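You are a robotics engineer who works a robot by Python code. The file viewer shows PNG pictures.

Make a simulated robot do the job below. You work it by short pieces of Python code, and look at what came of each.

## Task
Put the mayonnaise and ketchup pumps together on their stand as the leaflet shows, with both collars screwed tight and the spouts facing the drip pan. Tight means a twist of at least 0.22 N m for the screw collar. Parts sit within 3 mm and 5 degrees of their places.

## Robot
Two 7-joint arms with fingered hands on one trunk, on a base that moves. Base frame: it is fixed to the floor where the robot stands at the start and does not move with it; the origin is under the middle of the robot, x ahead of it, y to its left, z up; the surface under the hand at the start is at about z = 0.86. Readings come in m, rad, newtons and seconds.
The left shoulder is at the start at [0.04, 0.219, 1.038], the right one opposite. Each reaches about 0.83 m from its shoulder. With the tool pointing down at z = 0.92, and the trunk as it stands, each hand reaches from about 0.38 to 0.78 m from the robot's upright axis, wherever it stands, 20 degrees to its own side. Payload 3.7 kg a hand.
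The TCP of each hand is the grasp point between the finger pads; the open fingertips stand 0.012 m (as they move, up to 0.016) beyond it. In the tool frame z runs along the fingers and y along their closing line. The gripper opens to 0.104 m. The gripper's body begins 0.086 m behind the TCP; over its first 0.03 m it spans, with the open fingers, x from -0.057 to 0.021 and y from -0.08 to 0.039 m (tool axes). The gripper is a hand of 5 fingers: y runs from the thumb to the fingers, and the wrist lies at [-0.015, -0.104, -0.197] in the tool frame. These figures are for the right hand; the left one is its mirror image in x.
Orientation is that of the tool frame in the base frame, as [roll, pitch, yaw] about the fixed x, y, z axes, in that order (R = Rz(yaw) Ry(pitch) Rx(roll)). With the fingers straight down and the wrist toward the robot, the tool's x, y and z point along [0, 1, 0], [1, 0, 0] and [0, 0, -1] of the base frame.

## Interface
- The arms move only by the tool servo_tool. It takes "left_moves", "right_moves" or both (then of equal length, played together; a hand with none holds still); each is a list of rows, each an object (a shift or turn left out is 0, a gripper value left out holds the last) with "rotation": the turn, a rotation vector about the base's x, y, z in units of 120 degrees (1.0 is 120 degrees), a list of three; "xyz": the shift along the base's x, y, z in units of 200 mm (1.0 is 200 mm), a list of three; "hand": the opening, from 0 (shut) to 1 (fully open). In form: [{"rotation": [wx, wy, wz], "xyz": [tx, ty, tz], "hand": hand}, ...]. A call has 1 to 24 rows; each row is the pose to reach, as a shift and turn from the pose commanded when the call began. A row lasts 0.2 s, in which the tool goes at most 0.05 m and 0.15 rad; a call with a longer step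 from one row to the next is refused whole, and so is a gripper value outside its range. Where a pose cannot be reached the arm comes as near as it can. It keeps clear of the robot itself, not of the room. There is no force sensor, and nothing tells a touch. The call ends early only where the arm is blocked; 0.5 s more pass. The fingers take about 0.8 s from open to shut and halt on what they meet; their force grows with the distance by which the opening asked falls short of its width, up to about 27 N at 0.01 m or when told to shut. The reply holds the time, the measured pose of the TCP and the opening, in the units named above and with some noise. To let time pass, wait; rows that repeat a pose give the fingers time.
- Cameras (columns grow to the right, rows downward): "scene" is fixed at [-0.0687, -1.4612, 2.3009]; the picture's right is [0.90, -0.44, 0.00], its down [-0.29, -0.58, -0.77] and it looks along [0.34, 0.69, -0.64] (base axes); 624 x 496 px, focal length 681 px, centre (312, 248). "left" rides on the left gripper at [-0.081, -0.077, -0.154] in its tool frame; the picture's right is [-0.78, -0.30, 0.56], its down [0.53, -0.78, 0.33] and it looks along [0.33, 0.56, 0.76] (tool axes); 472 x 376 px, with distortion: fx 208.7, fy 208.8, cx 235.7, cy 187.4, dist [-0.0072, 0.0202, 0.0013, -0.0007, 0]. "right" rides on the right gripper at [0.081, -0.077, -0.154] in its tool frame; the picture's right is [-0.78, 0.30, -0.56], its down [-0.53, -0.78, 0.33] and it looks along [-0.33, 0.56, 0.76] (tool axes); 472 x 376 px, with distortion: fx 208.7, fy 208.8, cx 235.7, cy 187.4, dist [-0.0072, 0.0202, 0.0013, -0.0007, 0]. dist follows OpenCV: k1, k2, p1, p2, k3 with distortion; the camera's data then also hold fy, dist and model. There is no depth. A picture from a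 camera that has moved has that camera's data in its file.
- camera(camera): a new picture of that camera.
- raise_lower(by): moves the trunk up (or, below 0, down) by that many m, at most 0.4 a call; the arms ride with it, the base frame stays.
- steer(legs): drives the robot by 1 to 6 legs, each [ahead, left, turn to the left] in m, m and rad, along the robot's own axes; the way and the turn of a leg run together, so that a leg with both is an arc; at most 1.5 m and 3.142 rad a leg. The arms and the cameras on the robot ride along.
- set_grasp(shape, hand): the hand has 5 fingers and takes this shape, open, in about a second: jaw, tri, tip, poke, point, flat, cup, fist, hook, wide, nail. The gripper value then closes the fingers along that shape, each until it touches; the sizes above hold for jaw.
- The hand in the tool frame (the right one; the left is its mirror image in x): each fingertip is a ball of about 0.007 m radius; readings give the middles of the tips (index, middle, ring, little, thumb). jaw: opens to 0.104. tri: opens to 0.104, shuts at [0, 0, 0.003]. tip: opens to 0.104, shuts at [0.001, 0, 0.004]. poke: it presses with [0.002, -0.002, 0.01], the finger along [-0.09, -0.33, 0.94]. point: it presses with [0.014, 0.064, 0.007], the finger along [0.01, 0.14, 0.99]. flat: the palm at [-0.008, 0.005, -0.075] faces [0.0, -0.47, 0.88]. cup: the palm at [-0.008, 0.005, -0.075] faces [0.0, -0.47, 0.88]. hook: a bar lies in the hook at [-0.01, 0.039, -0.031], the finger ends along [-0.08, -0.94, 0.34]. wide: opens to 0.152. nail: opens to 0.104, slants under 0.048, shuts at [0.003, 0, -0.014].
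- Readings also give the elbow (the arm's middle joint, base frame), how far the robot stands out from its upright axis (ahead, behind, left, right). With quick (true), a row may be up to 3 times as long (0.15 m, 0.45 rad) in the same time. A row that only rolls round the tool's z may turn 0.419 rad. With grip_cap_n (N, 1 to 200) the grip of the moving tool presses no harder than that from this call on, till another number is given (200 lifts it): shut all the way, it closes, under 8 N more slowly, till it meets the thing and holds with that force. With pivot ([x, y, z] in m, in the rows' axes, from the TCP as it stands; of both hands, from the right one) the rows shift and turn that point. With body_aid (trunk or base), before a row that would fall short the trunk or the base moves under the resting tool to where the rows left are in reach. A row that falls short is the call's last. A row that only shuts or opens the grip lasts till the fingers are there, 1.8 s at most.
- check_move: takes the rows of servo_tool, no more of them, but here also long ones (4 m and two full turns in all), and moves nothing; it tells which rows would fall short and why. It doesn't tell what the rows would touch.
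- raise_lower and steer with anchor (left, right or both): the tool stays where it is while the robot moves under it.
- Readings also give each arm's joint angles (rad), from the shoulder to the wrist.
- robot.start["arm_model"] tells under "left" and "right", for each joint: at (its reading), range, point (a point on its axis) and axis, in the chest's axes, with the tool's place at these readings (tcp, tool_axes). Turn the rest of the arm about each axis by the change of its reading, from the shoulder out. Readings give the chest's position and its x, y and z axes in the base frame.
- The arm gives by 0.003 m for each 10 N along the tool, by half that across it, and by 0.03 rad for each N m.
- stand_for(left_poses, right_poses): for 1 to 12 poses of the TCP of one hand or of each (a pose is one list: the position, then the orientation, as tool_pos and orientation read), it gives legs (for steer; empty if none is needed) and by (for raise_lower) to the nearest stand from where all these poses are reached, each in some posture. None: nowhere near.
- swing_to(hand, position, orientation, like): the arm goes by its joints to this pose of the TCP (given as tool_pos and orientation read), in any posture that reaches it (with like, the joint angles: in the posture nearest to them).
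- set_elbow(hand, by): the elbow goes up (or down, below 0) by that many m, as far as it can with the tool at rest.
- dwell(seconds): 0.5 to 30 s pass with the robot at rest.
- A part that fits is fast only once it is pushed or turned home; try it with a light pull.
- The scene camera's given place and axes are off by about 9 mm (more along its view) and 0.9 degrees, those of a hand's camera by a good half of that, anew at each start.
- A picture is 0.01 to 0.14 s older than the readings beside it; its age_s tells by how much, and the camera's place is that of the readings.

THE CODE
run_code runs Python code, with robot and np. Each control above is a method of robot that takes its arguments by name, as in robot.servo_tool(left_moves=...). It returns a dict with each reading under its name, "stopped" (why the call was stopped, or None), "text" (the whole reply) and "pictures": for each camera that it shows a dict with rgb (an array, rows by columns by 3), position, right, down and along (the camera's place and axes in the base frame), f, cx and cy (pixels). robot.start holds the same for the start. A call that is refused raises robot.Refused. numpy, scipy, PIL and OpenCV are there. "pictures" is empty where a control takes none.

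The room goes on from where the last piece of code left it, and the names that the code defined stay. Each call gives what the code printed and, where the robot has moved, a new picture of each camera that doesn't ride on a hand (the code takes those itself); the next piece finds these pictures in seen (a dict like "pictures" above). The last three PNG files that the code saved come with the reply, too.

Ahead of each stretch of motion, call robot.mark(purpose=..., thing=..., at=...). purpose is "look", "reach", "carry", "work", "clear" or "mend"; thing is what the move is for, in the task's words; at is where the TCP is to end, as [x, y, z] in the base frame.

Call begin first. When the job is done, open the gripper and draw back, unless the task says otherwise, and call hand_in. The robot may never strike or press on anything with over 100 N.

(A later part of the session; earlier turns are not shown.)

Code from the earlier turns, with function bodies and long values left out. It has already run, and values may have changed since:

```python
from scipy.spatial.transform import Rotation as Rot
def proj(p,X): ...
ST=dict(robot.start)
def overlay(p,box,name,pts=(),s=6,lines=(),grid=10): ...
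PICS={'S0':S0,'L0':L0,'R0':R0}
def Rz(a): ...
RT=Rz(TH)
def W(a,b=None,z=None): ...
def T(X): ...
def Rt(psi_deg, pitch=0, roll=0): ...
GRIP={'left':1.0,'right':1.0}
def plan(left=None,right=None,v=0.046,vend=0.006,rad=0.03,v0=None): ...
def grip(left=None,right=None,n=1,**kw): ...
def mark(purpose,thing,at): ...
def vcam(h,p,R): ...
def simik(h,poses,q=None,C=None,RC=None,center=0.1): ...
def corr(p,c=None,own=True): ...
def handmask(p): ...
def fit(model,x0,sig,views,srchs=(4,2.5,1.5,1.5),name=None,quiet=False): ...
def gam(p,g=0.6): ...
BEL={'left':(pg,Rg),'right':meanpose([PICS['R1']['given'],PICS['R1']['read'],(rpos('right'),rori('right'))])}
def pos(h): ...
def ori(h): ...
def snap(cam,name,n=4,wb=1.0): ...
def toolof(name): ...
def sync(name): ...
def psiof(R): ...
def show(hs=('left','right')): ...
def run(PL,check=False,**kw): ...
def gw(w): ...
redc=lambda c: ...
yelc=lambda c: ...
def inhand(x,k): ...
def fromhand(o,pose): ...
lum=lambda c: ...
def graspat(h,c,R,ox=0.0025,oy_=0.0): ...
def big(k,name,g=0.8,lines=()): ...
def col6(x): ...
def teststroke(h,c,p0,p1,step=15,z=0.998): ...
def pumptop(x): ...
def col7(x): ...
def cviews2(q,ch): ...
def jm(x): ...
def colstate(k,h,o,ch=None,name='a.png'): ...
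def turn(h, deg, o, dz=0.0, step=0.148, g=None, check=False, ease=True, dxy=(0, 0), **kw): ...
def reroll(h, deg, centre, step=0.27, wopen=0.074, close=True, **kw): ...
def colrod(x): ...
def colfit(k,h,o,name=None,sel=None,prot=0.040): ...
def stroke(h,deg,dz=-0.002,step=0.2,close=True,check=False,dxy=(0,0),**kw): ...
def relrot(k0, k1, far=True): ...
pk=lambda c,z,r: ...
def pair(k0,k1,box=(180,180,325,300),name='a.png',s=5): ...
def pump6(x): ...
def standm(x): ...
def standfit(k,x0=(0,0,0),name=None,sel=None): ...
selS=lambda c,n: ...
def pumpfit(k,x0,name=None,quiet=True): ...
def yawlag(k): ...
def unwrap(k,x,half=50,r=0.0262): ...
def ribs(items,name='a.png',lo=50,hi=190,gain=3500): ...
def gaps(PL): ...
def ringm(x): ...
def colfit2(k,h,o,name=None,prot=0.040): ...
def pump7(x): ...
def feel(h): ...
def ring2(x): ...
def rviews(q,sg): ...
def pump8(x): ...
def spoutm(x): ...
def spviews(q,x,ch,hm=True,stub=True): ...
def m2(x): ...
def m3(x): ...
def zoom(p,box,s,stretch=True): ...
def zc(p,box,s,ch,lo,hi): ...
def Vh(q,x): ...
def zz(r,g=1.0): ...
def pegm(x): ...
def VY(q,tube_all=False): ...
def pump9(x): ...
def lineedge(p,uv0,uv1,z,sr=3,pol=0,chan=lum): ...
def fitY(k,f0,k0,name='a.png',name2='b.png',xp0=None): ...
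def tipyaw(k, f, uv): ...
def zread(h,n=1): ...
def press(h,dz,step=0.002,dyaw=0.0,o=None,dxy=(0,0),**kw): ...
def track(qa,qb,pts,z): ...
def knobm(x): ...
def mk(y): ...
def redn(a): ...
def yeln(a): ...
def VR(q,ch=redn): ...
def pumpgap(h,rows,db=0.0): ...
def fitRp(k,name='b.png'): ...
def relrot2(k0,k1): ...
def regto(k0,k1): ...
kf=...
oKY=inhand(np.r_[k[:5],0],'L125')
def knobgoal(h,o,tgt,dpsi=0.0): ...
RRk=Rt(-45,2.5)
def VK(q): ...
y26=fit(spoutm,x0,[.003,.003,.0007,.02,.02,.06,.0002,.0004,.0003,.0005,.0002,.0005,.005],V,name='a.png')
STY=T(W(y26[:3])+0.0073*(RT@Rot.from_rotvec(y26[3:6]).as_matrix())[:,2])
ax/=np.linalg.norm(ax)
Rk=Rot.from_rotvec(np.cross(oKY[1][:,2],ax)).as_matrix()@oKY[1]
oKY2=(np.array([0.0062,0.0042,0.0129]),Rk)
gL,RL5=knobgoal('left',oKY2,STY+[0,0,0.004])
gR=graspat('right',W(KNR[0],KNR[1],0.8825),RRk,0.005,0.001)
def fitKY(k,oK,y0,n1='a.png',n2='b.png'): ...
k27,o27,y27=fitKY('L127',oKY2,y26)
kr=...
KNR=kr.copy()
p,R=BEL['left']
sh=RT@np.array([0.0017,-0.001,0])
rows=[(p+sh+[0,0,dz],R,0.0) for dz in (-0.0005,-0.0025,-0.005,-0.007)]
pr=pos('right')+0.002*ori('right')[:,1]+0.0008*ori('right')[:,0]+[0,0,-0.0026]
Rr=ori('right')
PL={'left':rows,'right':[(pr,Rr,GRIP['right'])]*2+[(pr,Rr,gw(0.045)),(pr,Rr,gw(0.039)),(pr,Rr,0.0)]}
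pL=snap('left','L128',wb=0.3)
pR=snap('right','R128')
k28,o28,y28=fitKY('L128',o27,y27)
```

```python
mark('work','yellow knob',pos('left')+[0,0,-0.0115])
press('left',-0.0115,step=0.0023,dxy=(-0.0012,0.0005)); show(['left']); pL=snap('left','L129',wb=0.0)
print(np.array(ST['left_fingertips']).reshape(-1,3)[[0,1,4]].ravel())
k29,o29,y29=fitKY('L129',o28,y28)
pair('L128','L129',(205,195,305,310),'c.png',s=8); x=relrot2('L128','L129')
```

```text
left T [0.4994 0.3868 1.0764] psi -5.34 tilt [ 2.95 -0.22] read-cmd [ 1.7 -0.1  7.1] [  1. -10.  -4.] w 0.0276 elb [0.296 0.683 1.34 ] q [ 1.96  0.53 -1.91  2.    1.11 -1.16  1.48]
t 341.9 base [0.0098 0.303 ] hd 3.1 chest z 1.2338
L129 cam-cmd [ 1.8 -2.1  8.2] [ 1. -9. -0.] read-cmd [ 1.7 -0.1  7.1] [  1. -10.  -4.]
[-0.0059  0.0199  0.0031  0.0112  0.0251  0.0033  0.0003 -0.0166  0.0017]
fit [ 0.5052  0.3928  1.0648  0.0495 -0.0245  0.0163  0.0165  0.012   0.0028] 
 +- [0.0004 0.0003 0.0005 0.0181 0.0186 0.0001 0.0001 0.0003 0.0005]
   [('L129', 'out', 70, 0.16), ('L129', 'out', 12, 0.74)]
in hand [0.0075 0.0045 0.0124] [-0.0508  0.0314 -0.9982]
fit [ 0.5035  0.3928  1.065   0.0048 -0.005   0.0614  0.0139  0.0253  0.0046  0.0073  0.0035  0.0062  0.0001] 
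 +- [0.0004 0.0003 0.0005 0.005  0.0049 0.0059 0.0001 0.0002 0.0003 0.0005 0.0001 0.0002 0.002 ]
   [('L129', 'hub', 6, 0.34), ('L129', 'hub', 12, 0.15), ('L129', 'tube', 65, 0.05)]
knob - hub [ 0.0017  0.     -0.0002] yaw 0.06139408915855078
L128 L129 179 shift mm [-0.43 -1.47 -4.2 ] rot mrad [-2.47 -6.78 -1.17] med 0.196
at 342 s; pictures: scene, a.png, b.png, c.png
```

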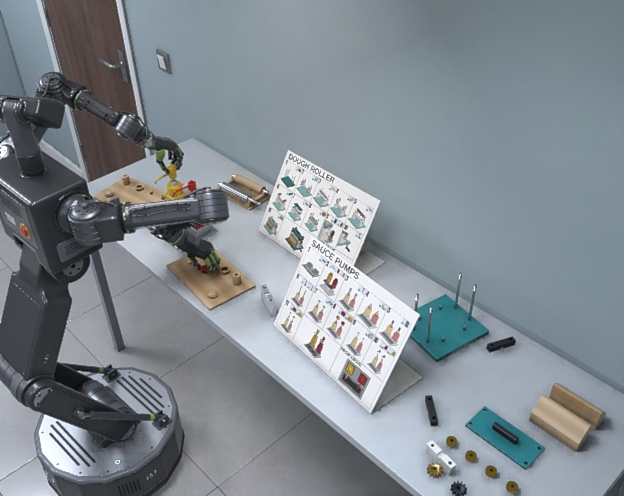

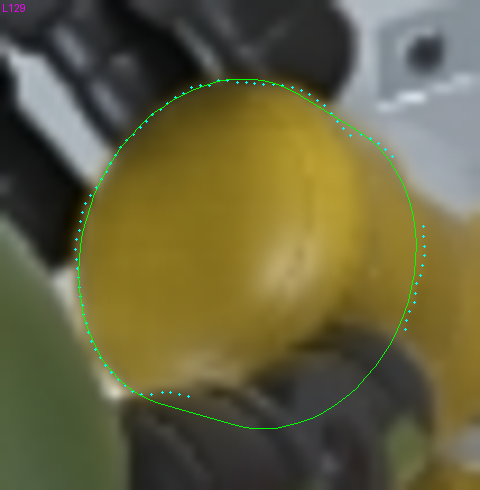

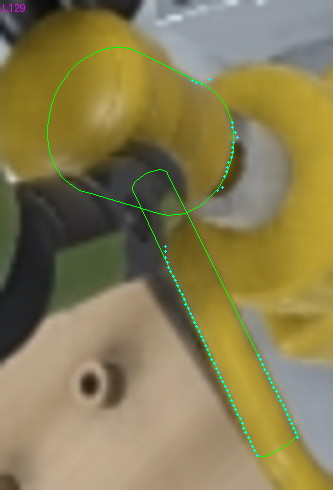

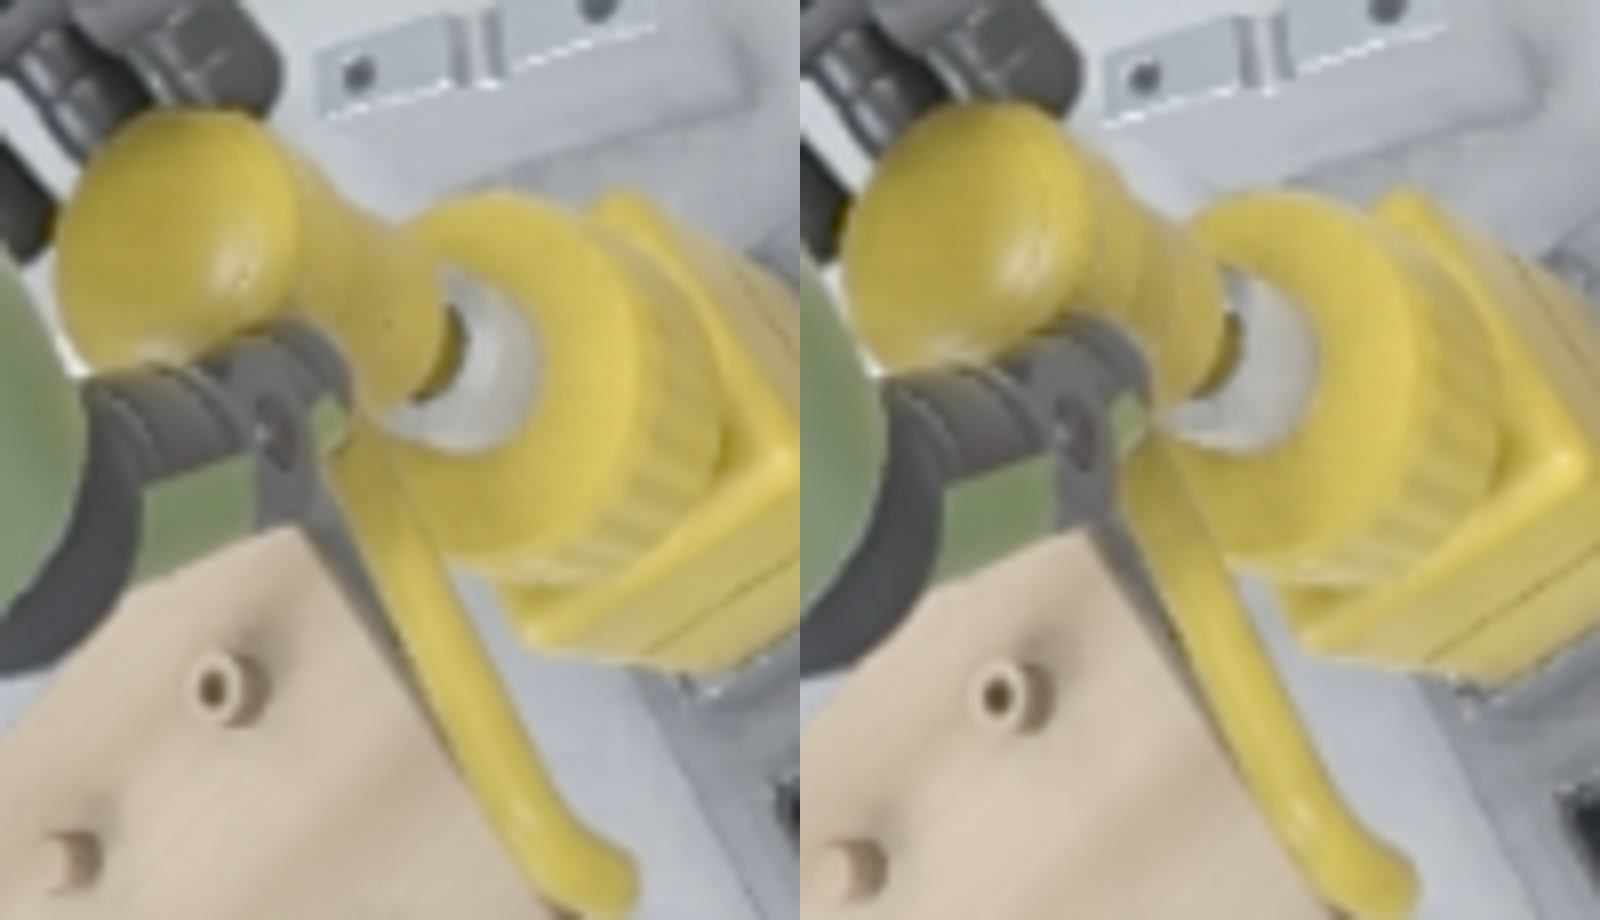

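```python
press('left',-0.0028,step=0.0014,dxy=(-0.0005,0.0004)); show(['left']); pL=snap('left','L130',wb=0.0)
print(np.array(ST['left_fingertips']).reshape(-1,3)[[0,1,4]].ravel())
k30,o30,y30=fitKY('L130',o29,y29)
pair('L129','L130',(205,200,285,270),'c.png',s=11); x=relrot2('L129','L130')
```

```text
left T [0.4989 0.386  1.0758] psi -5.33 tilt [ 3.21 -0.47] read-cmd [ 1.8 -1.3  9.3] [ -3. -14.  -4.] w 0.0284 elb [0.294 0.685 1.336] q [ 1.96  0.54 -1.91  2.    1.1  -1.16  1.48]
t 342.5 base [0.0098 0.303 ] hd 3.1 chest z 1.2337
L130 cam-cmd [-0.3 -1.9  9.5] [ -7. -15.  -2.] read-cmd [ 1.8 -1.3  9.3] [ -3. -14.  -4.]
[-0.0059  0.0199  0.0031  0.0112  0.0251  0.0033 -0.0006 -0.0162  0.0021]
fit [ 0.505   0.3936  1.0639  0.0534 -0.031   0.0163  0.0165  0.0119  0.0028] 
 +- [0.0004 0.0003 0.0005 0.0183 0.0186 0.0001 0.0001 0.0003 0.0005]
   [('L130', 'out', 71, 0.16), ('L130', 'out', 8, 0.86)]
in hand [0.0086 0.0056 0.0123] [-0.0607  0.0311 -0.9977]
fit [ 0.5027  0.3931  1.065   0.0052 -0.0049  0.0617  0.0139  0.0253  0.0046  0.0073  0.0035  0.0063  0.0001] 
 +- [0.0004 0.0004 0.0005 0.005  0.0049 0.0062 0.0001 0.0002 0.0003 0.0005 0.0001 0.0002 0.002 ]
   [('L130', 'hub', 2, 0.28), ('L130', 'hub', 8, 0.13), ('L130', 'tube', 62, 0.05)]
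knob - hub [ 0.0023  0.0005 -0.0011] yaw 0.061740724073322685
L129 L130 158 shift mm [-0.64  0.13 -1.74] rot mrad [-3.93 -2.86 -1.75] med 0.101
at 343 s; pictures: scene, a.png, b.png, c.png
```

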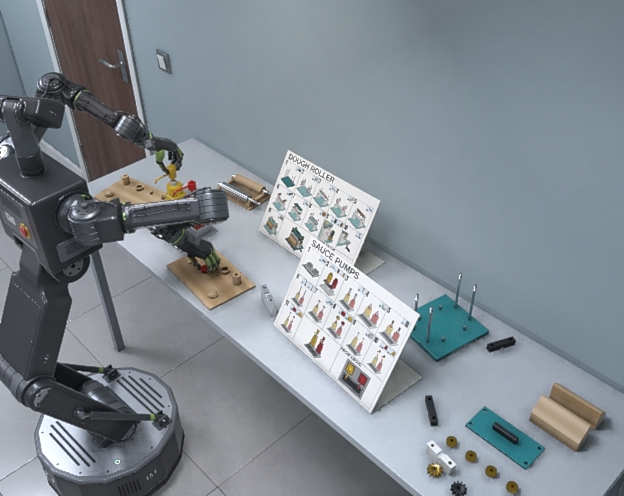

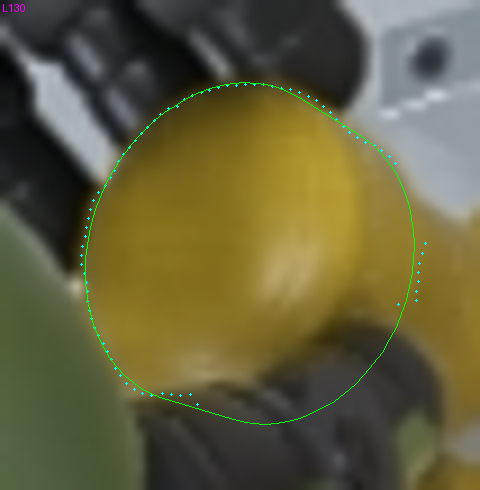

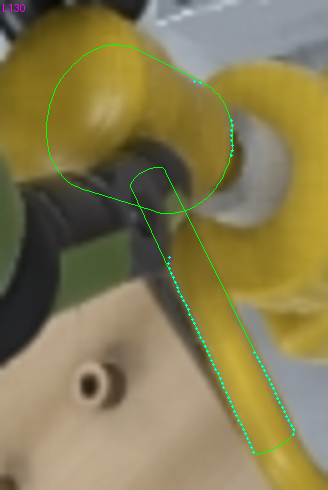

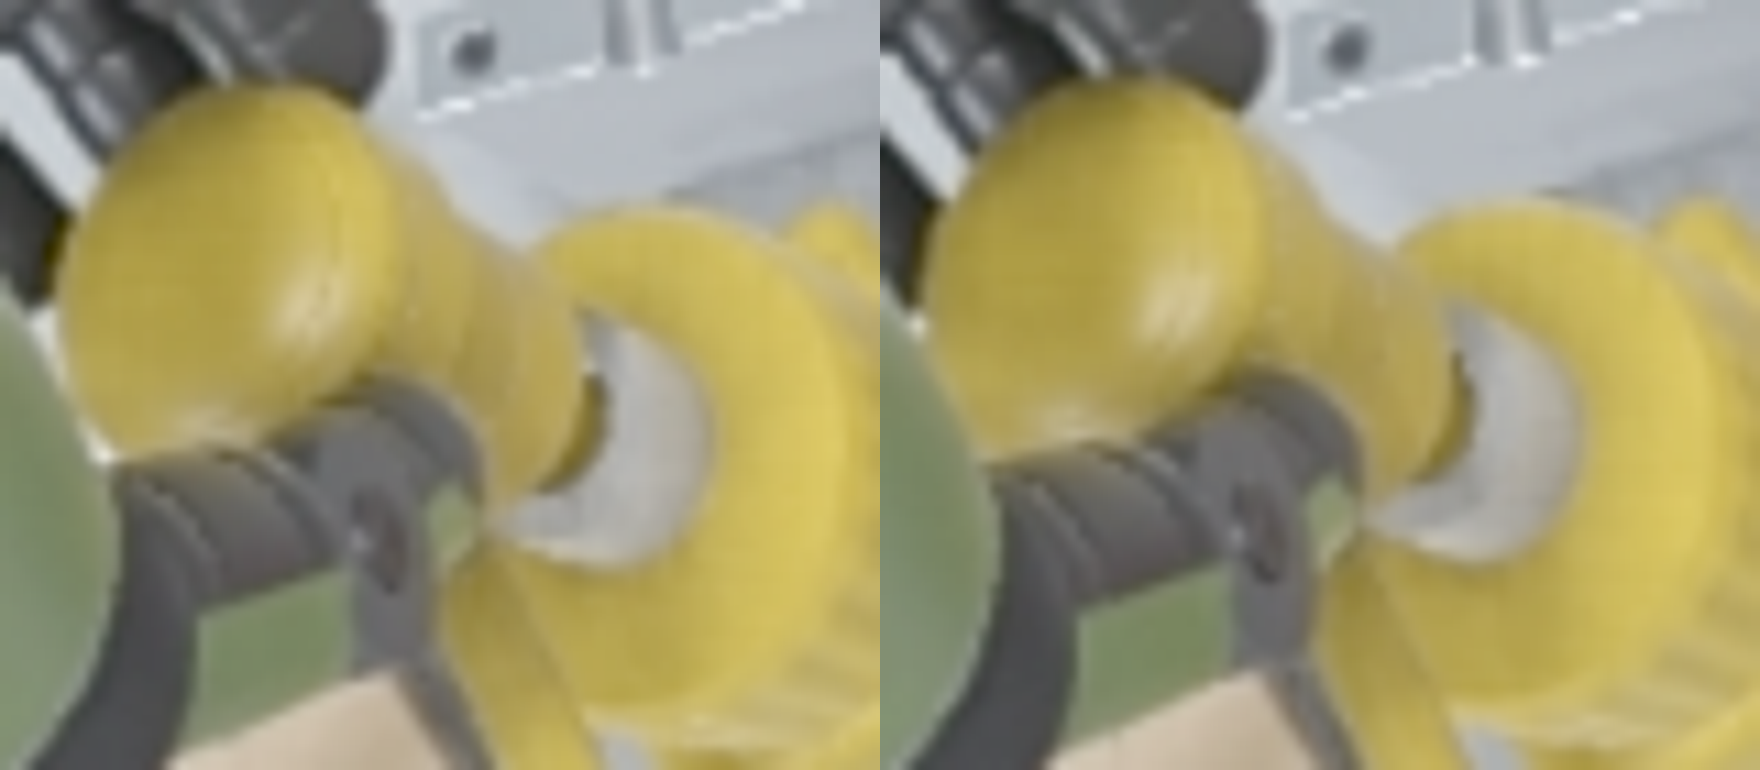

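```python
dz=1.0925-pos('left')[2]
mark('work','yellow knob',pos('left')+[0,0,dz])
p,R=BEL['left']; o=np.array([0.0065,0.0038,0]); c=p+R@o; rows=[]
for f,fy in ((0.17,0),(0.35,0),(0.52,0.3),(0.69,0.7),(0.85,1),(1.0,1)):
    Rn=Rz(-0.026*fy)@R; rows.append((c+RT@np.array([0.0003,0,dz])*f-Rn@o,Rn,0.0))
run({'left':rows}); show(['left']); pL=snap('left','L131',wb=0.0)
print(np.array(ST['left_fingertips']).reshape(-1,3)[[0,1,4]].ravel())
pair('L127','L131',(205,195,320,310),'c.png',s=7); x=relrot2('L127','L131')
```

```text
left T [0.4972 0.3885 1.0918] psi -6.54 tilt [ 2.42 -0.28] read-cmd [-0.1  1.1 -0.7] [ 1. -1.  1.] w 0.0275 elb [0.287 0.688 1.345] q [ 1.99  0.55 -1.88  2.    1.16 -1.16  1.41]
t 344.2 base [0.0098 0.303 ] hd 3.1 chest z 1.2342
L131 cam-cmd [-0.6 -0.4 -0.3] [-1. -1.  0.] read-cmd [-0.1  1.1 -0.7] [ 1. -1.  1.]
[-0.0058  0.0203  0.0033  0.0112  0.0251  0.0033 -0.001  -0.0158  0.0018]
L127 L131 173 shift mm [0.18 0.42 4.42] rot mrad [ -2.36  -1.25 -25.41] med 0.144
at 344 s; pictures: scene, c.png
```

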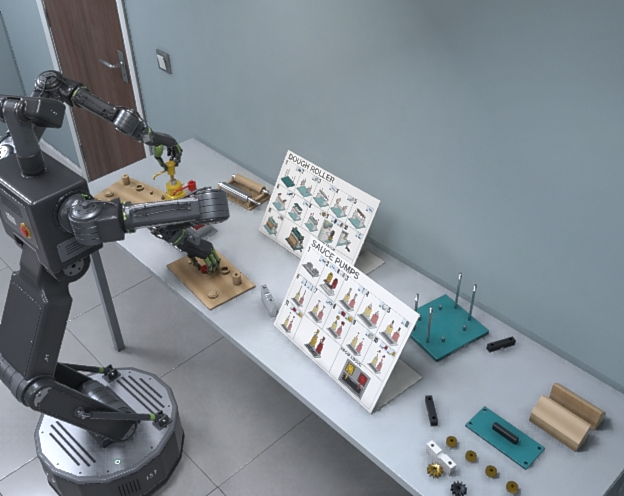

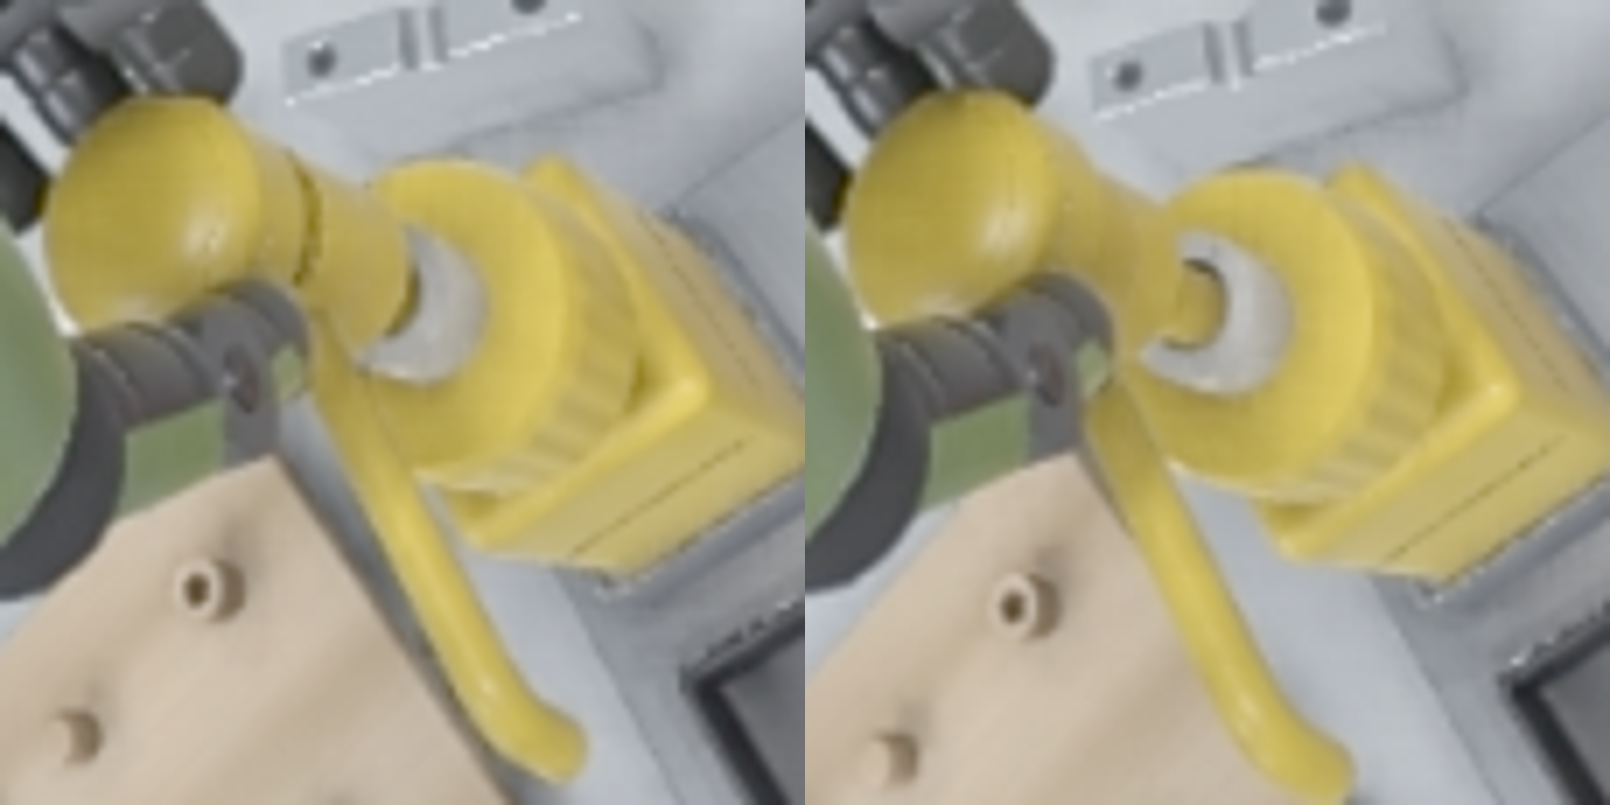

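```python
qa=corr(PICS['L127']); qb=regto('L127','L131')
track(qa,qb,[(272,244),(283,218),(303,250),(272,271),(290,272),(292,279),(233,279)],[1.01,0.975,0.975,0.975,0.93,0.885,0.88])
def combo(x):
    # hub-top centre a,b,z ; rotvec ; gap under the knob
    d=spoutm(np.r_[x[:6],0.0139,0.0253,0.0046,0.0073,0.0035,0.0062,0.0]); ax=Rot.from_rotvec(x[3:6]).as_matrix()[:,2]
    tl=np.cross([0,0,1],ax); d.update({'k'+k:v for k,v in knobm(np.r_[x[:3]+ax*x[6],tl[:2],0.0163,0.0165,0.012,0.0028]).items()}); return d
q=pL
V=[(q,'kout',dict(maxs=3,minG=4,chan=yelc,pol=1,hm=False,sel=lambda c,n:(c[0]<246 and c[1]<218) or c[0]<218)),
   (q,'hub',dict(maxs=2.5,minG=5,chan=yelc,pol=1,hm=False,sel=lambda c,n:(248<c[0]<255 and c[1]<226) or (250<c[0]<255 and 243<c[1]<250 and n[1]>0))),
   (q,'hub',dict(maxs=2,minG=1.5,chan=lum,pol=0,hm=False,sel=lambda c,n:c[0]>255 and 229<c[1]<243,w=0.6)),
   (q,'tube',dict(maxs=3,minG=5,chan=yelc,pol=1,hm=False,sel=lambda c,n:abs(n[0])>0.7 and (c[1]>268 or (n[0]<0 and c[1]>258))))]
c31=fit(combo,[0.5035,0.393,1.0795,0.0,0.0,0.035,0.001],[.003,.003,.002,.015,.015,.06,.003],V,srchs=(4,3,2,1.5),name='a.png')
```

```text
L127 L131 173 shift mm [0.18 0.42 4.42] rot mrad [ -2.36  -1.25 -25.41] med 0.144
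(272, 244) 1.01 moved px [-1.59  1.12]  per mm of lift [-0.37 -0.14]
(283, 218) 0.975 moved px [-1.09  0.05]  per mm of lift [-0.29 -0.19]
(303, 250) 0.975 moved px [-0.85  0.38]  per mm of lift [-0.26 -0.12]
(272, 271) 0.975 moved px [-1.9  0.7]  per mm of lift [-0.33 -0.05]
(290, 272) 0.93 moved px [-0.63  0.5 ]  per mm of lift [-0.26 -0.05]
(292, 279) 0.885 moved px [0.23 0.35]  per mm of lift [-0.22 -0.03]
(233, 279) 0.88 moved px [-0.05  0.08]  per mm of lift [-0.3  -0.02]
fit [0.502  0.394  1.0789 0.0165 0.0054 0.0313 0.0015] 
 +- [0.0006 0.0004 0.0011 0.0103 0.0124 0.0081 0.0006]
   [('L131', 'kout', 68, 0.15), ('L131', 'hub', 12, 0.23), ('L131', 'hub', 14, 0.26), ('L131', 'tube', 66, 0.05)]
at 344 s; pictures: a.png
```

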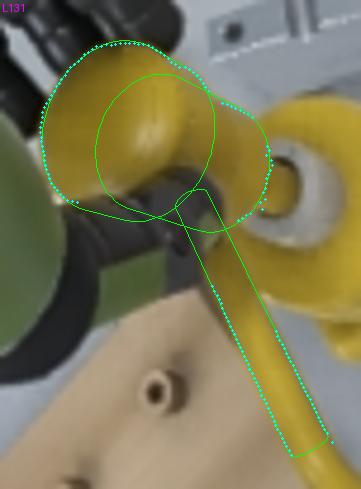

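```python
dz=1.0782-pos('left')[2]
mark('work','yellow knob',pos('left')+[0,0,dz])
p,R=BEL['left']; rows=[(p+RT@np.array([0.0008,-0.0005,dz])*f,R,0.0) for f in (0.22,0.55,0.85,1.0)]
run({'left':rows}); show(['left'])
mark('clear','yellow knob',pos('left'))
grip(left=gw(0.052)); show(); pL=snap('left','L132'); pR=snap('right','R132')
q=pL
V=[(q,'kout',dict(maxs=3,minG=4,chan=yelc,pol=1,hm=False,sel=lambda c,n:(c[0]<246 and c[1]<218) or c[0]<238)),
   (q,'hub',dict(maxs=2.5,minG=5,chan=yelc,pol=1,hm=False,sel=lambda c,n:(248<c[0]<253 and c[1]<226) or (250<c[0]<255 and 243<c[1]<250 and n[1]>0))),
   (q,'hub',dict(maxs=2,minG=2,chan=lum,pol=1,hm=False,sel=lambda c,n:c[0]>254 and 229<c[1]<243,w=0.6)),
   (q,'tube',dict(maxs=3,minG=5,chan=yelc,pol=1,hm=False,sel=lambda c,n:abs(n[0])>0.7 and c[1]>274))]
c32=fit(combo,[0.5035,0.393,1.065,0.0,0.0,0.035,0.001],[.003,.003,.001,.015,.015,.06,.003],V,srchs=(4,3,2,1.5),name='a.png')
overlay(gam(pL,1.0),(205,195,305,315),'b.png',s=8)
kr=fit(knobm,KNR,[.004,.004,.0007,.02,.02,.0001,.0001,.0003,.0005],[(pR,'out',dict(maxs=4,minG=6,chan=redn,pol=1,hm=False,sel=lambda c,n:(c[1]<235 and c[0]<226) or c[0]>243)),(pR,'out',dict(maxs=3,minG=4,chan=redc,pol=1,hm=False,sel=lambda c,n:c[1]<220 and 226<=c[0]<=243)),(pR,'cap',dict(maxs=2,minG=2,chan=lum,pol=1,hm=False,sel=lambda c,n:n[0]<-0.5 and c[1]<234))],srchs=(4,3,2,1.5),name='c.png')
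oKR=inhand(np.r_[kr[:5],0],'R132'); print(oKR[0],oKR[1][:,2],np.array(ST['right_fingertips']).reshape(-1,3)[[0,1,4]].ravel())
```

```text
left T [0.4981 0.3891 1.0781] psi -6.54 tilt [ 2.41 -0.39] read-cmd [ 0.   2.2 -0.1] [-1. -0.  1.] w 0.0274 elb [0.294 0.688 1.336] q [ 1.97  0.55 -1.91  2.    1.13 -1.14  1.44]
t 345.4 base [0.0098 0.303 ] hd 3.1 chest z 1.2358
left T [0.4981 0.3892 1.0784] psi -6.54 tilt [ 2.41 -0.39] read-cmd [0.  2.3 0.2] [-1. -0.  1.] w 0.0526 elb [0.294 0.688 1.336] q [ 1.97  0.55 -1.91  2.    1.13 -1.14  1.44]
right T [0.3932 0.0936 0.8814] psi -44.88 tilt [ 1.93 -1.6 ] read-cmd [ 0.7 -1.2  0.4] [ 0. -2. -0.] w 0.0306 elb [ 0.331 -0.083  1.236] q [ 1.62  0.66 -2.31  2.26 -2.4   1.62 -0.48]
t 346.6 base [0.0098 0.303 ] hd 3.1 chest z 1.2358
L132 cam-cmd [ 1.7  0.9 -0.2] [-0.  0. -0.] read-cmd [0.  2.3 0.2] [-1. -0.  1.]
R132 cam-cmd [ 1.9 -0.5  1.2] [-0. -3. -1.] read-cmd [ 0.7 -1.2  0.4] [ 0. -2. -0.]
fit [ 0.5018  0.3917  1.0655  0.0168 -0.0001  0.0493  0.0011] 
 +- [0.0004 0.0003 0.0008 0.0109 0.0115 0.0077 0.0006]
   [('L132', 'kout', 82, 0.14), ('L132', 'hub', 9, 0.33), ('L132', 'hub', 15, 0.09), ('L132', 'tube', 42, 0.07)]
fit [0.3922 0.0864 0.8687 0.0106 0.0047 0.0164 0.0164 0.0117 0.0026] 
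 +- [0.0002 0.0005 0.0006 0.0123 0.0155 0.0001 0.0001 0.0002 0.0005]
   [('R132', 'out', 62, 0.17), ('R132', 'out', 18, 0.18), ('R132', 'cap', 26, 0.08)]
[-0.0064  0.0041  0.013 ] [-0.0004  0.0542 -0.9985] [ 0.0056  0.0221  0.0026 -0.0115  0.0237  0.0039  0.0002 -0.0168  0.001 ]
at 347 s; pictures: scene, a.png, b.png, c.png
```

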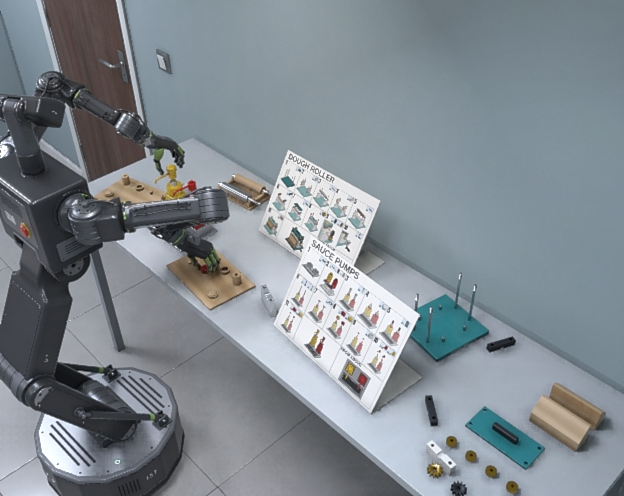

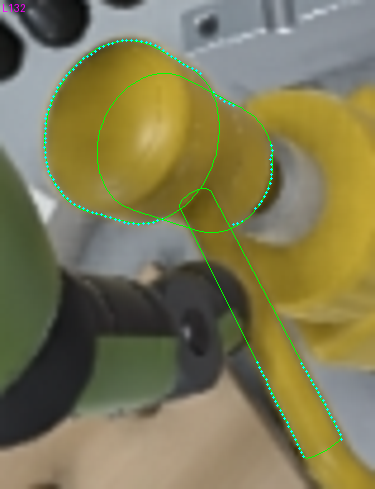

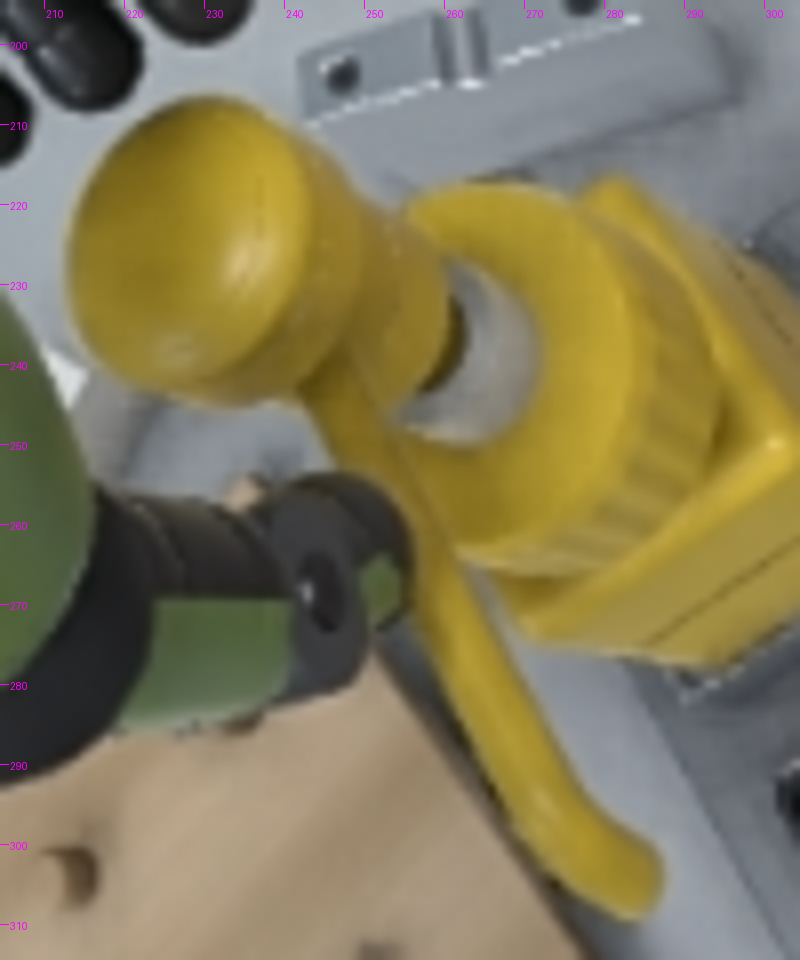

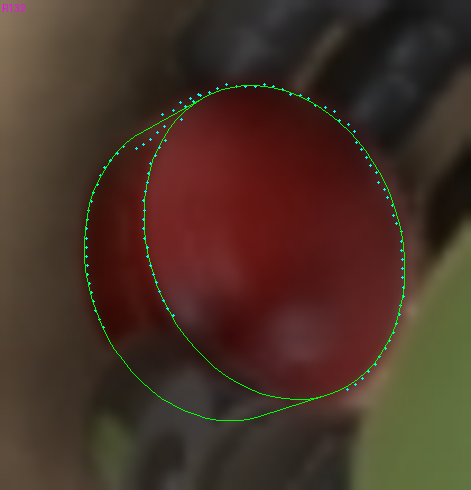

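```python
sync('L132'); sync('R132')
k=kr.copy(); k[3:5]*=0.3; oKR=inhand(np.r_[k[:5],0],'R132')
hovR,RR4=knobgoal('right',oKR,(0.5062,0.282,1.118),5); print(T(hovR),psiof(RR4),RT.T@RR4[:,2])
parkL=W(0.43,0.60,1.06); RLp=Rt(-45)
pl=T(pos('left')); pr=T(pos('right'))
PL=plan(left=[(W(pl[0],pl[1],1.132),None,None),(W(0.47,0.51,1.125),Rt(-25,1),0.8),(parkL,RLp,1.0)],
        right=[(W(pr[0],pr[1],0.935),None,None),(W(0.41,0.125,1.135),RR4,None),(hovR,RR4,None)],v0=0.012)
print(len(PL['left']),gaps(PL)); run(PL,check=True)
for a,b in zip(PL['left'],PL['right']): print(T(a[0]),round(psiof(a[1])),round(a[2],2),T(b[0]))
print(pumpgap('left',PL['left'])); print(pumpgap('right',PL['right'],-0.111))
vc=vcam('left',parkL,RLp); print([np.round(proj(vc,W(*c))) for c in ((0.503,0.393,1.08),(0.506,0.282,1.08),(0.506,0.282,1.13),(0.42,0.39,1.05),(0.43,0.34,0.88))])
```

```text
[0.5067 0.2899 1.1308] -39.877569597218944 [ 0.0374 -0.028  -0.9989]
13 [0.141, 0.139, 0.13, 0.121, 0.127, 0.148, 0.168, 0.175, 0.181, 0.188, 0.184, 0.183, 0.183]
13 rows: in reach
[0.4987 0.388  1.0898] -7 0.5 [0.3934 0.0942 0.8995]
[0.4986 0.3884 1.1085] -7 0.5 [0.3939 0.0951 0.9312]
[0.4953 0.4024 1.1284] -9 0.53 [0.3965 0.1    0.9729]
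[0.4884 0.4319 1.1295] -13 0.61 [0.4    0.1065 1.0148]
[0.4813 0.4618 1.1278] -18 0.68 [0.4035 0.113  1.0568]
[0.4741 0.4916 1.1255] -22 0.76 [0.407  0.1194 1.0988]
[0.4653 0.5195 1.1166] -27 0.82 [0.4179 0.1384 1.1324]
[0.4557 0.5421 1.1018] -32 0.87 [0.4393 0.175  1.1337]
[0.4476 0.5605 1.0886] -36 0.91 [0.4606 0.2114 1.1328]
[0.4409 0.5755 1.0777] -40 0.95 [0.4787 0.2421 1.132 ]
[0.4358 0.587  1.0694] -42 0.97 [0.4923 0.2654 1.1314]
[0.4321 0.5952 1.0635] -44 0.99 [0.5017 0.2813 1.131 ]
[0.43 0.6  1.06] -45 1.0 [0.5067 0.2899 1.1308]
[(0.008, 38, 0.016), (0.027, 38, 0.016), (0.049, 38, 0.016), (0.052, 30, 0.015), (0.057, 30, 0.015), (0.069, 30, 0.015), (0.081, 30, 0.015), (0.091, 30, 0.015), (0.103, 30, 0.015), (0.115, 30, 0.015), (0.125, 30, 0.015), (0.132, 30, 0.015), (0.134, 30, 0.015)]
[(0.033, 25, 0.03), (0.039, 25, 0.03), (0.062, 25, 0.03), (0.093, 25, 0.03), (0.12, 38, 0.016), (0.119, 38, 0.016), (0.113, 38, 0.016), (0.081, 38, 0.016), (0.057, 38, 0.016), (0.05, 38, 0.016), (0.052, 38, 0.016), (0.056, 38, 0.016), (0.058, 38, 0.016)]
[array([235.,  38.]), array([263., -35.]), array([242., -94.]), array([312.,  39.]), array([341., 103.])]
at 347 s; pictures: scene
```

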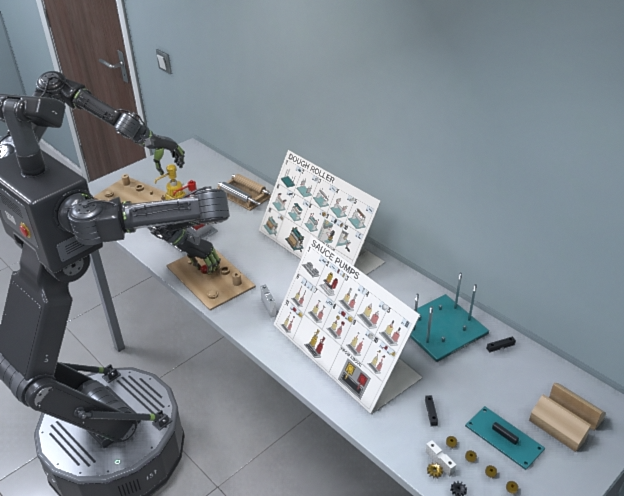

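```python
for pk_,ps,pt in (((0.42,0.60,1.08),-60,20),((0.42,0.60,1.06),-55,25),((0.40,0.58,1.06),-50,25)):
    vc=vcam('left',W(*pk_),Rt(ps,pt)); hm_=handmask(vc)
    uv=[np.round(proj(vc,W(*c))).astype(int) for c in ((0.503,0.393,1.08),(0.506,0.282,1.08),(0.506,0.282,1.13),(0.42,0.39,1.05),(0.43,0.34,0.88),(0.503,0.393,0.9))]
    print(pk_,ps,pt,T(vc['position']),[(tuple(int(t) for t in u),int(hm_[np.clip(u[1],0,375),np.clip(u[0],0,471)])) for u in uv])
parkL=W(0.42,0.60,1.06); RLp=Rt(-55,25)
PL=plan(left=[(W(pl[0],pl[1],1.132),None,None),(W(0.465,0.51,1.125),Rt(-28,12),0.8),(parkL,RLp,1.0)],
        right=[(W(pr[0],pr[1],0.935),None,None),(W(0.41,0.125,1.135),RR4,None),(hovR,RR4,None)],v0=0.012)
print(len(PL['left']),gaps(PL)); run(PL,check=True); print(pumpgap('left',PL['left']))
print(np.round([q for q,ok in simik('left',PL['left'],center=0.0)][-1],2))
```

```text
(0.42, 0.6, 1.08) -60 20 [0.287  0.6664 1.1947] [((236, 116), 0), ((252, 81), 0), ((236, 58), 1), ((289, 108), 0), ((329, 160), 0), ((289, 180), 0)]
(0.42, 0.6, 1.06) -55 25 [0.2762 0.6624 1.1634] [((245, 108), 0), ((267, 75), 0), ((251, 50), 1), ((300, 101), 0), ((345, 161), 0), ((299, 180), 0)]
(0.4, 0.58, 1.06) -50 25 [0.2514 0.6296 1.1634] [((241, 113), 0), ((267, 76), 0), ((251, 51), 1), ((294, 110), 0), ((344, 167), 0), ((296, 185), 0)]
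13 [0.142, 0.142, 0.141, 0.142, 0.163, 0.197, 0.227, 0.225, 0.213, 0.207, 0.205, 0.205, 0.205]
13 rows: in reach
[(0.011, 38, 0.016), (0.034, 38, 0.016), (0.054, 30, 0.015), (0.056, 30, 0.015), (0.068, 30, 0.015), (0.082, 30, 0.015), (0.09, 30, 0.015), (0.1, 30, 0.015), (0.112, 30, 0.015), (0.123, 30, 0.015), (0.133, 30, 0.015), (0.14, 30, 0.015), (0.144, 30, 0.015)]
[ 1.83  1.55 -1.98  1.97  2.46 -0.66 -1.12]
at 347 s; pictures: scene
```

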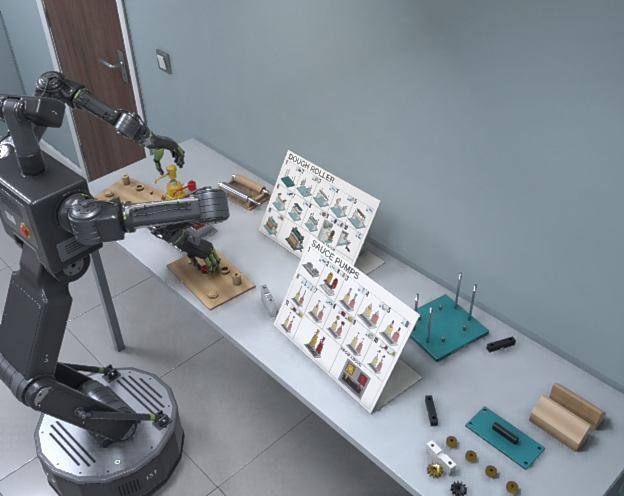

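```python
parkL=W(0.42,0.59,1.07); RLp=Rt(-50,18)
PL=plan(left=[(W(pl[0],pl[1],1.134),None,None),(W(0.465,0.505,1.127),Rt(-27,9),0.8),(parkL,RLp,1.0)],
        right=[(W(pr[0],pr[1],0.935),None,None),(W(0.41,0.125,1.135),RR4,None),(hovR,RR4,None)],v0=0.012)
r=run(PL,check=True)
if r['ok'] and min(gaps(PL))>0.08:
    mark('carry','red knob',hovR)
    run(PL); show()
    pL=snap('left','L133'); pR=snap('right','R133'); big('L133','l.png'); big('R133','r.png')
    print(np.array(ST['right_fingertips']).reshape(-1,3)[[0,1,4]].ravel())
```

```text
13 rows: in reach
left T [0.4207 0.5906 1.0694] psi -49.97 tilt [ 11.23 -13.93] read-cmd [ 0.7  0.6 -0.6] [-6.  2. -2.] w 0.0968 elb [0.06  0.844 1.239] q [ 1.84  1.52 -1.88  2.06  2.08 -0.67 -0.65]
right T [0.5075 0.2884 1.1291] psi -40.34 tilt [ 2.18 -2.  ] read-cmd [ 0.8 -1.5 -1.7] [-7. -1. -8.] w 0.0272 elb [0.348 0.068 1.373] q [ 2.04  0.18 -1.86  1.66 -1.7   1.74 -1.  ]
t 350.4 base [0.0098 0.303 ] hd 3.1 chest z 1.2365
L133 cam-cmd [1.5 0.4 0.8] [-7.  1. -1.] read-cmd [ 0.7  0.6 -0.6] [-6.  2. -2.]
R133 cam-cmd [ 1.4 -0.4 -1.9] [-5. -2. -7.] read-cmd [ 0.8 -1.5 -1.7] [-7. -1. -8.]
[ 0.0058  0.0201  0.0039 -0.0108  0.0227  0.0028 -0.0002 -0.0194  0.0026]
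at 351 s; pictures: scene, l.png, r.png
```

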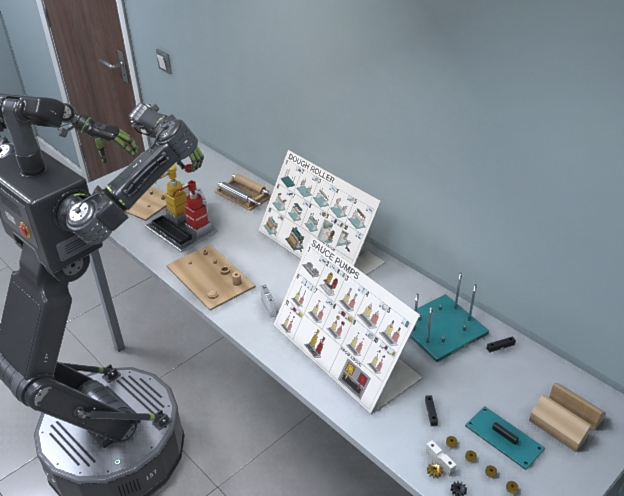

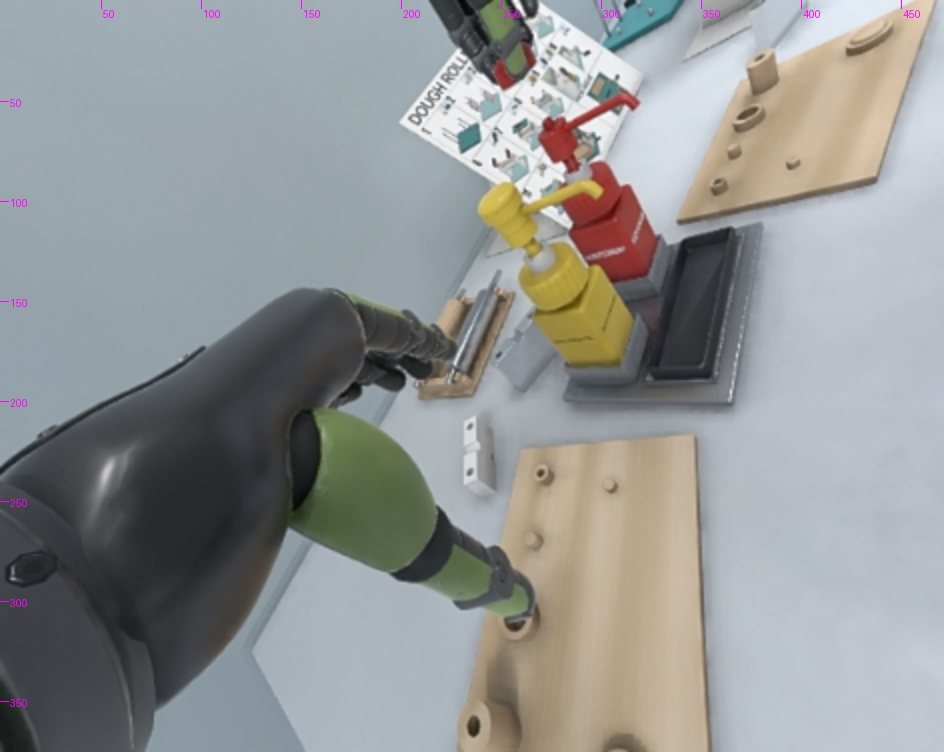

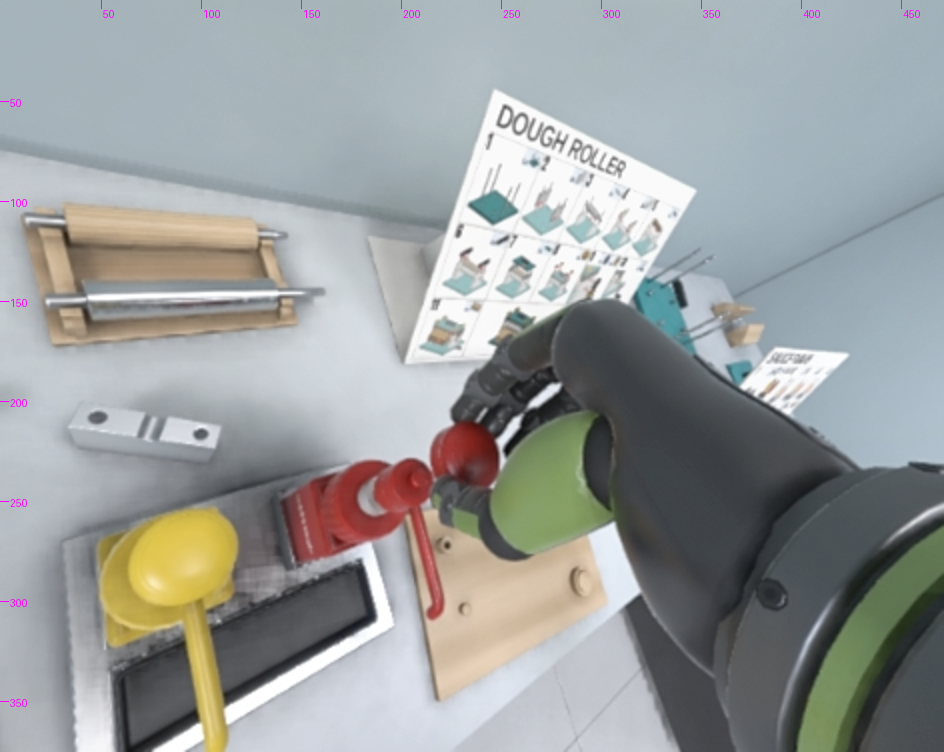

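```python
pair('R132','R133',(180,195,260,270),'b.png',s=11)
x0=np.r_[fromhand(oKR,toolof('R133'))[:5],kr[5:]]; x0[:2]+=[-0.0012,0.001]
def VKR(q): return [(q,'out',dict(maxs=3,minG=6,chan=redc,pol=1,hm=False,sel=lambda c,n:(c[1]<232 and c[0]<224) or (c[0]>243 and c[1]<238))),(q,'out',dict(maxs=3,minG=3,chan=redc,pol=1,hm=False,sel=lambda c,n:c[1]<220 and 224<=c[0]<=243)),(q,'cap',dict(maxs=2,minG=1.5,chan=lum,pol=0,hm=False,sel=lambda c,n:n[0]<-0.5 and c[1]<234,w=0.5))]
k33=fit(knobm,x0,[.003,.003,.001,.05,.05,.0001,.0001,.0003,.0005],VKR(pR),srchs=(3,2,1.5,1.5),name='a.png')
o33=inhand(np.r_[k33[:5],0],'R133'); print(o33[0],o33[1][:,2],'| before',oKR[0],oKR[1][:,2])
x0=np.r_[0.5055,0.282,1.0653,0,0,-0.01,0.0139,0.0253,0.0046,0.0073,0.0035,0.0062,0.0]
V=[(pR,'hub',dict(maxs=2.5,minG=6,chan=redc,pol=1,hm=False,sel=lambda c,n:(c[0]>199 and c[1]<240) or (c[0]<192 and 240<c[1]<254))),
   (pR,'top',dict(maxs=2,minG=1.5,chan=lum,pol=0,hm=False,sel=lambda c,n:n[0]<-0.5,w=0.5)),
   (pR,'tube',dict(maxs=3,minG=6,chan=redc,pol=1,hm=False,sel=lambda c,n:abs(n[0])>0.85 and c[1]>260))]
r33=fit(spoutm,x0,[.003,.003,.0007,.015,.015,.06,.0001,.0003,.0003,.0005,.0002,.0005,.005],V,name='c.png')
STR=T(W(r33[:3])+0.0073*(RT@Rot.from_rotvec(r33[3:6]).as_matrix())[:,2]); print('stub top',STR)
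```

```text
fit [0.5058 0.2826 1.1164 0.0092 0.0009 0.0163 0.0164 0.0116 0.0026] 
 +- [0.0003 0.0007 0.0009 0.0249 0.0297 0.0001 0.0001 0.0003 0.0005]
   [('R133', 'out', 48, 0.19), ('R133', 'out', 21, 0.14), ('R133', 'cap', 23, 0.54)]
[-0.0061  0.0024  0.0134] [-0.0062  0.0564 -0.9984] | before [-0.0064  0.0041  0.013 ] [ 0.0025  0.0467 -0.9989]
fit [ 0.5045  0.2814  1.0651 -0.0024  0.0033 -0.0139  0.0138  0.0252  0.0046  0.0073  0.0035  0.0061  0.0002] 
 +- [0.0003 0.0004 0.0007 0.0133 0.0139 0.0101 0.0001 0.0003 0.0003 0.0005 0.0001 0.0004 0.005 ]
   [('R133', 'hub', 39, 0.16), ('R133', 'top', 25, 1.09), ('R133', 'tube', 76, 0.12)]
stub top [0.5045 0.2815 1.0724]
at 351 s; pictures: b.png, a.png, c.png
```

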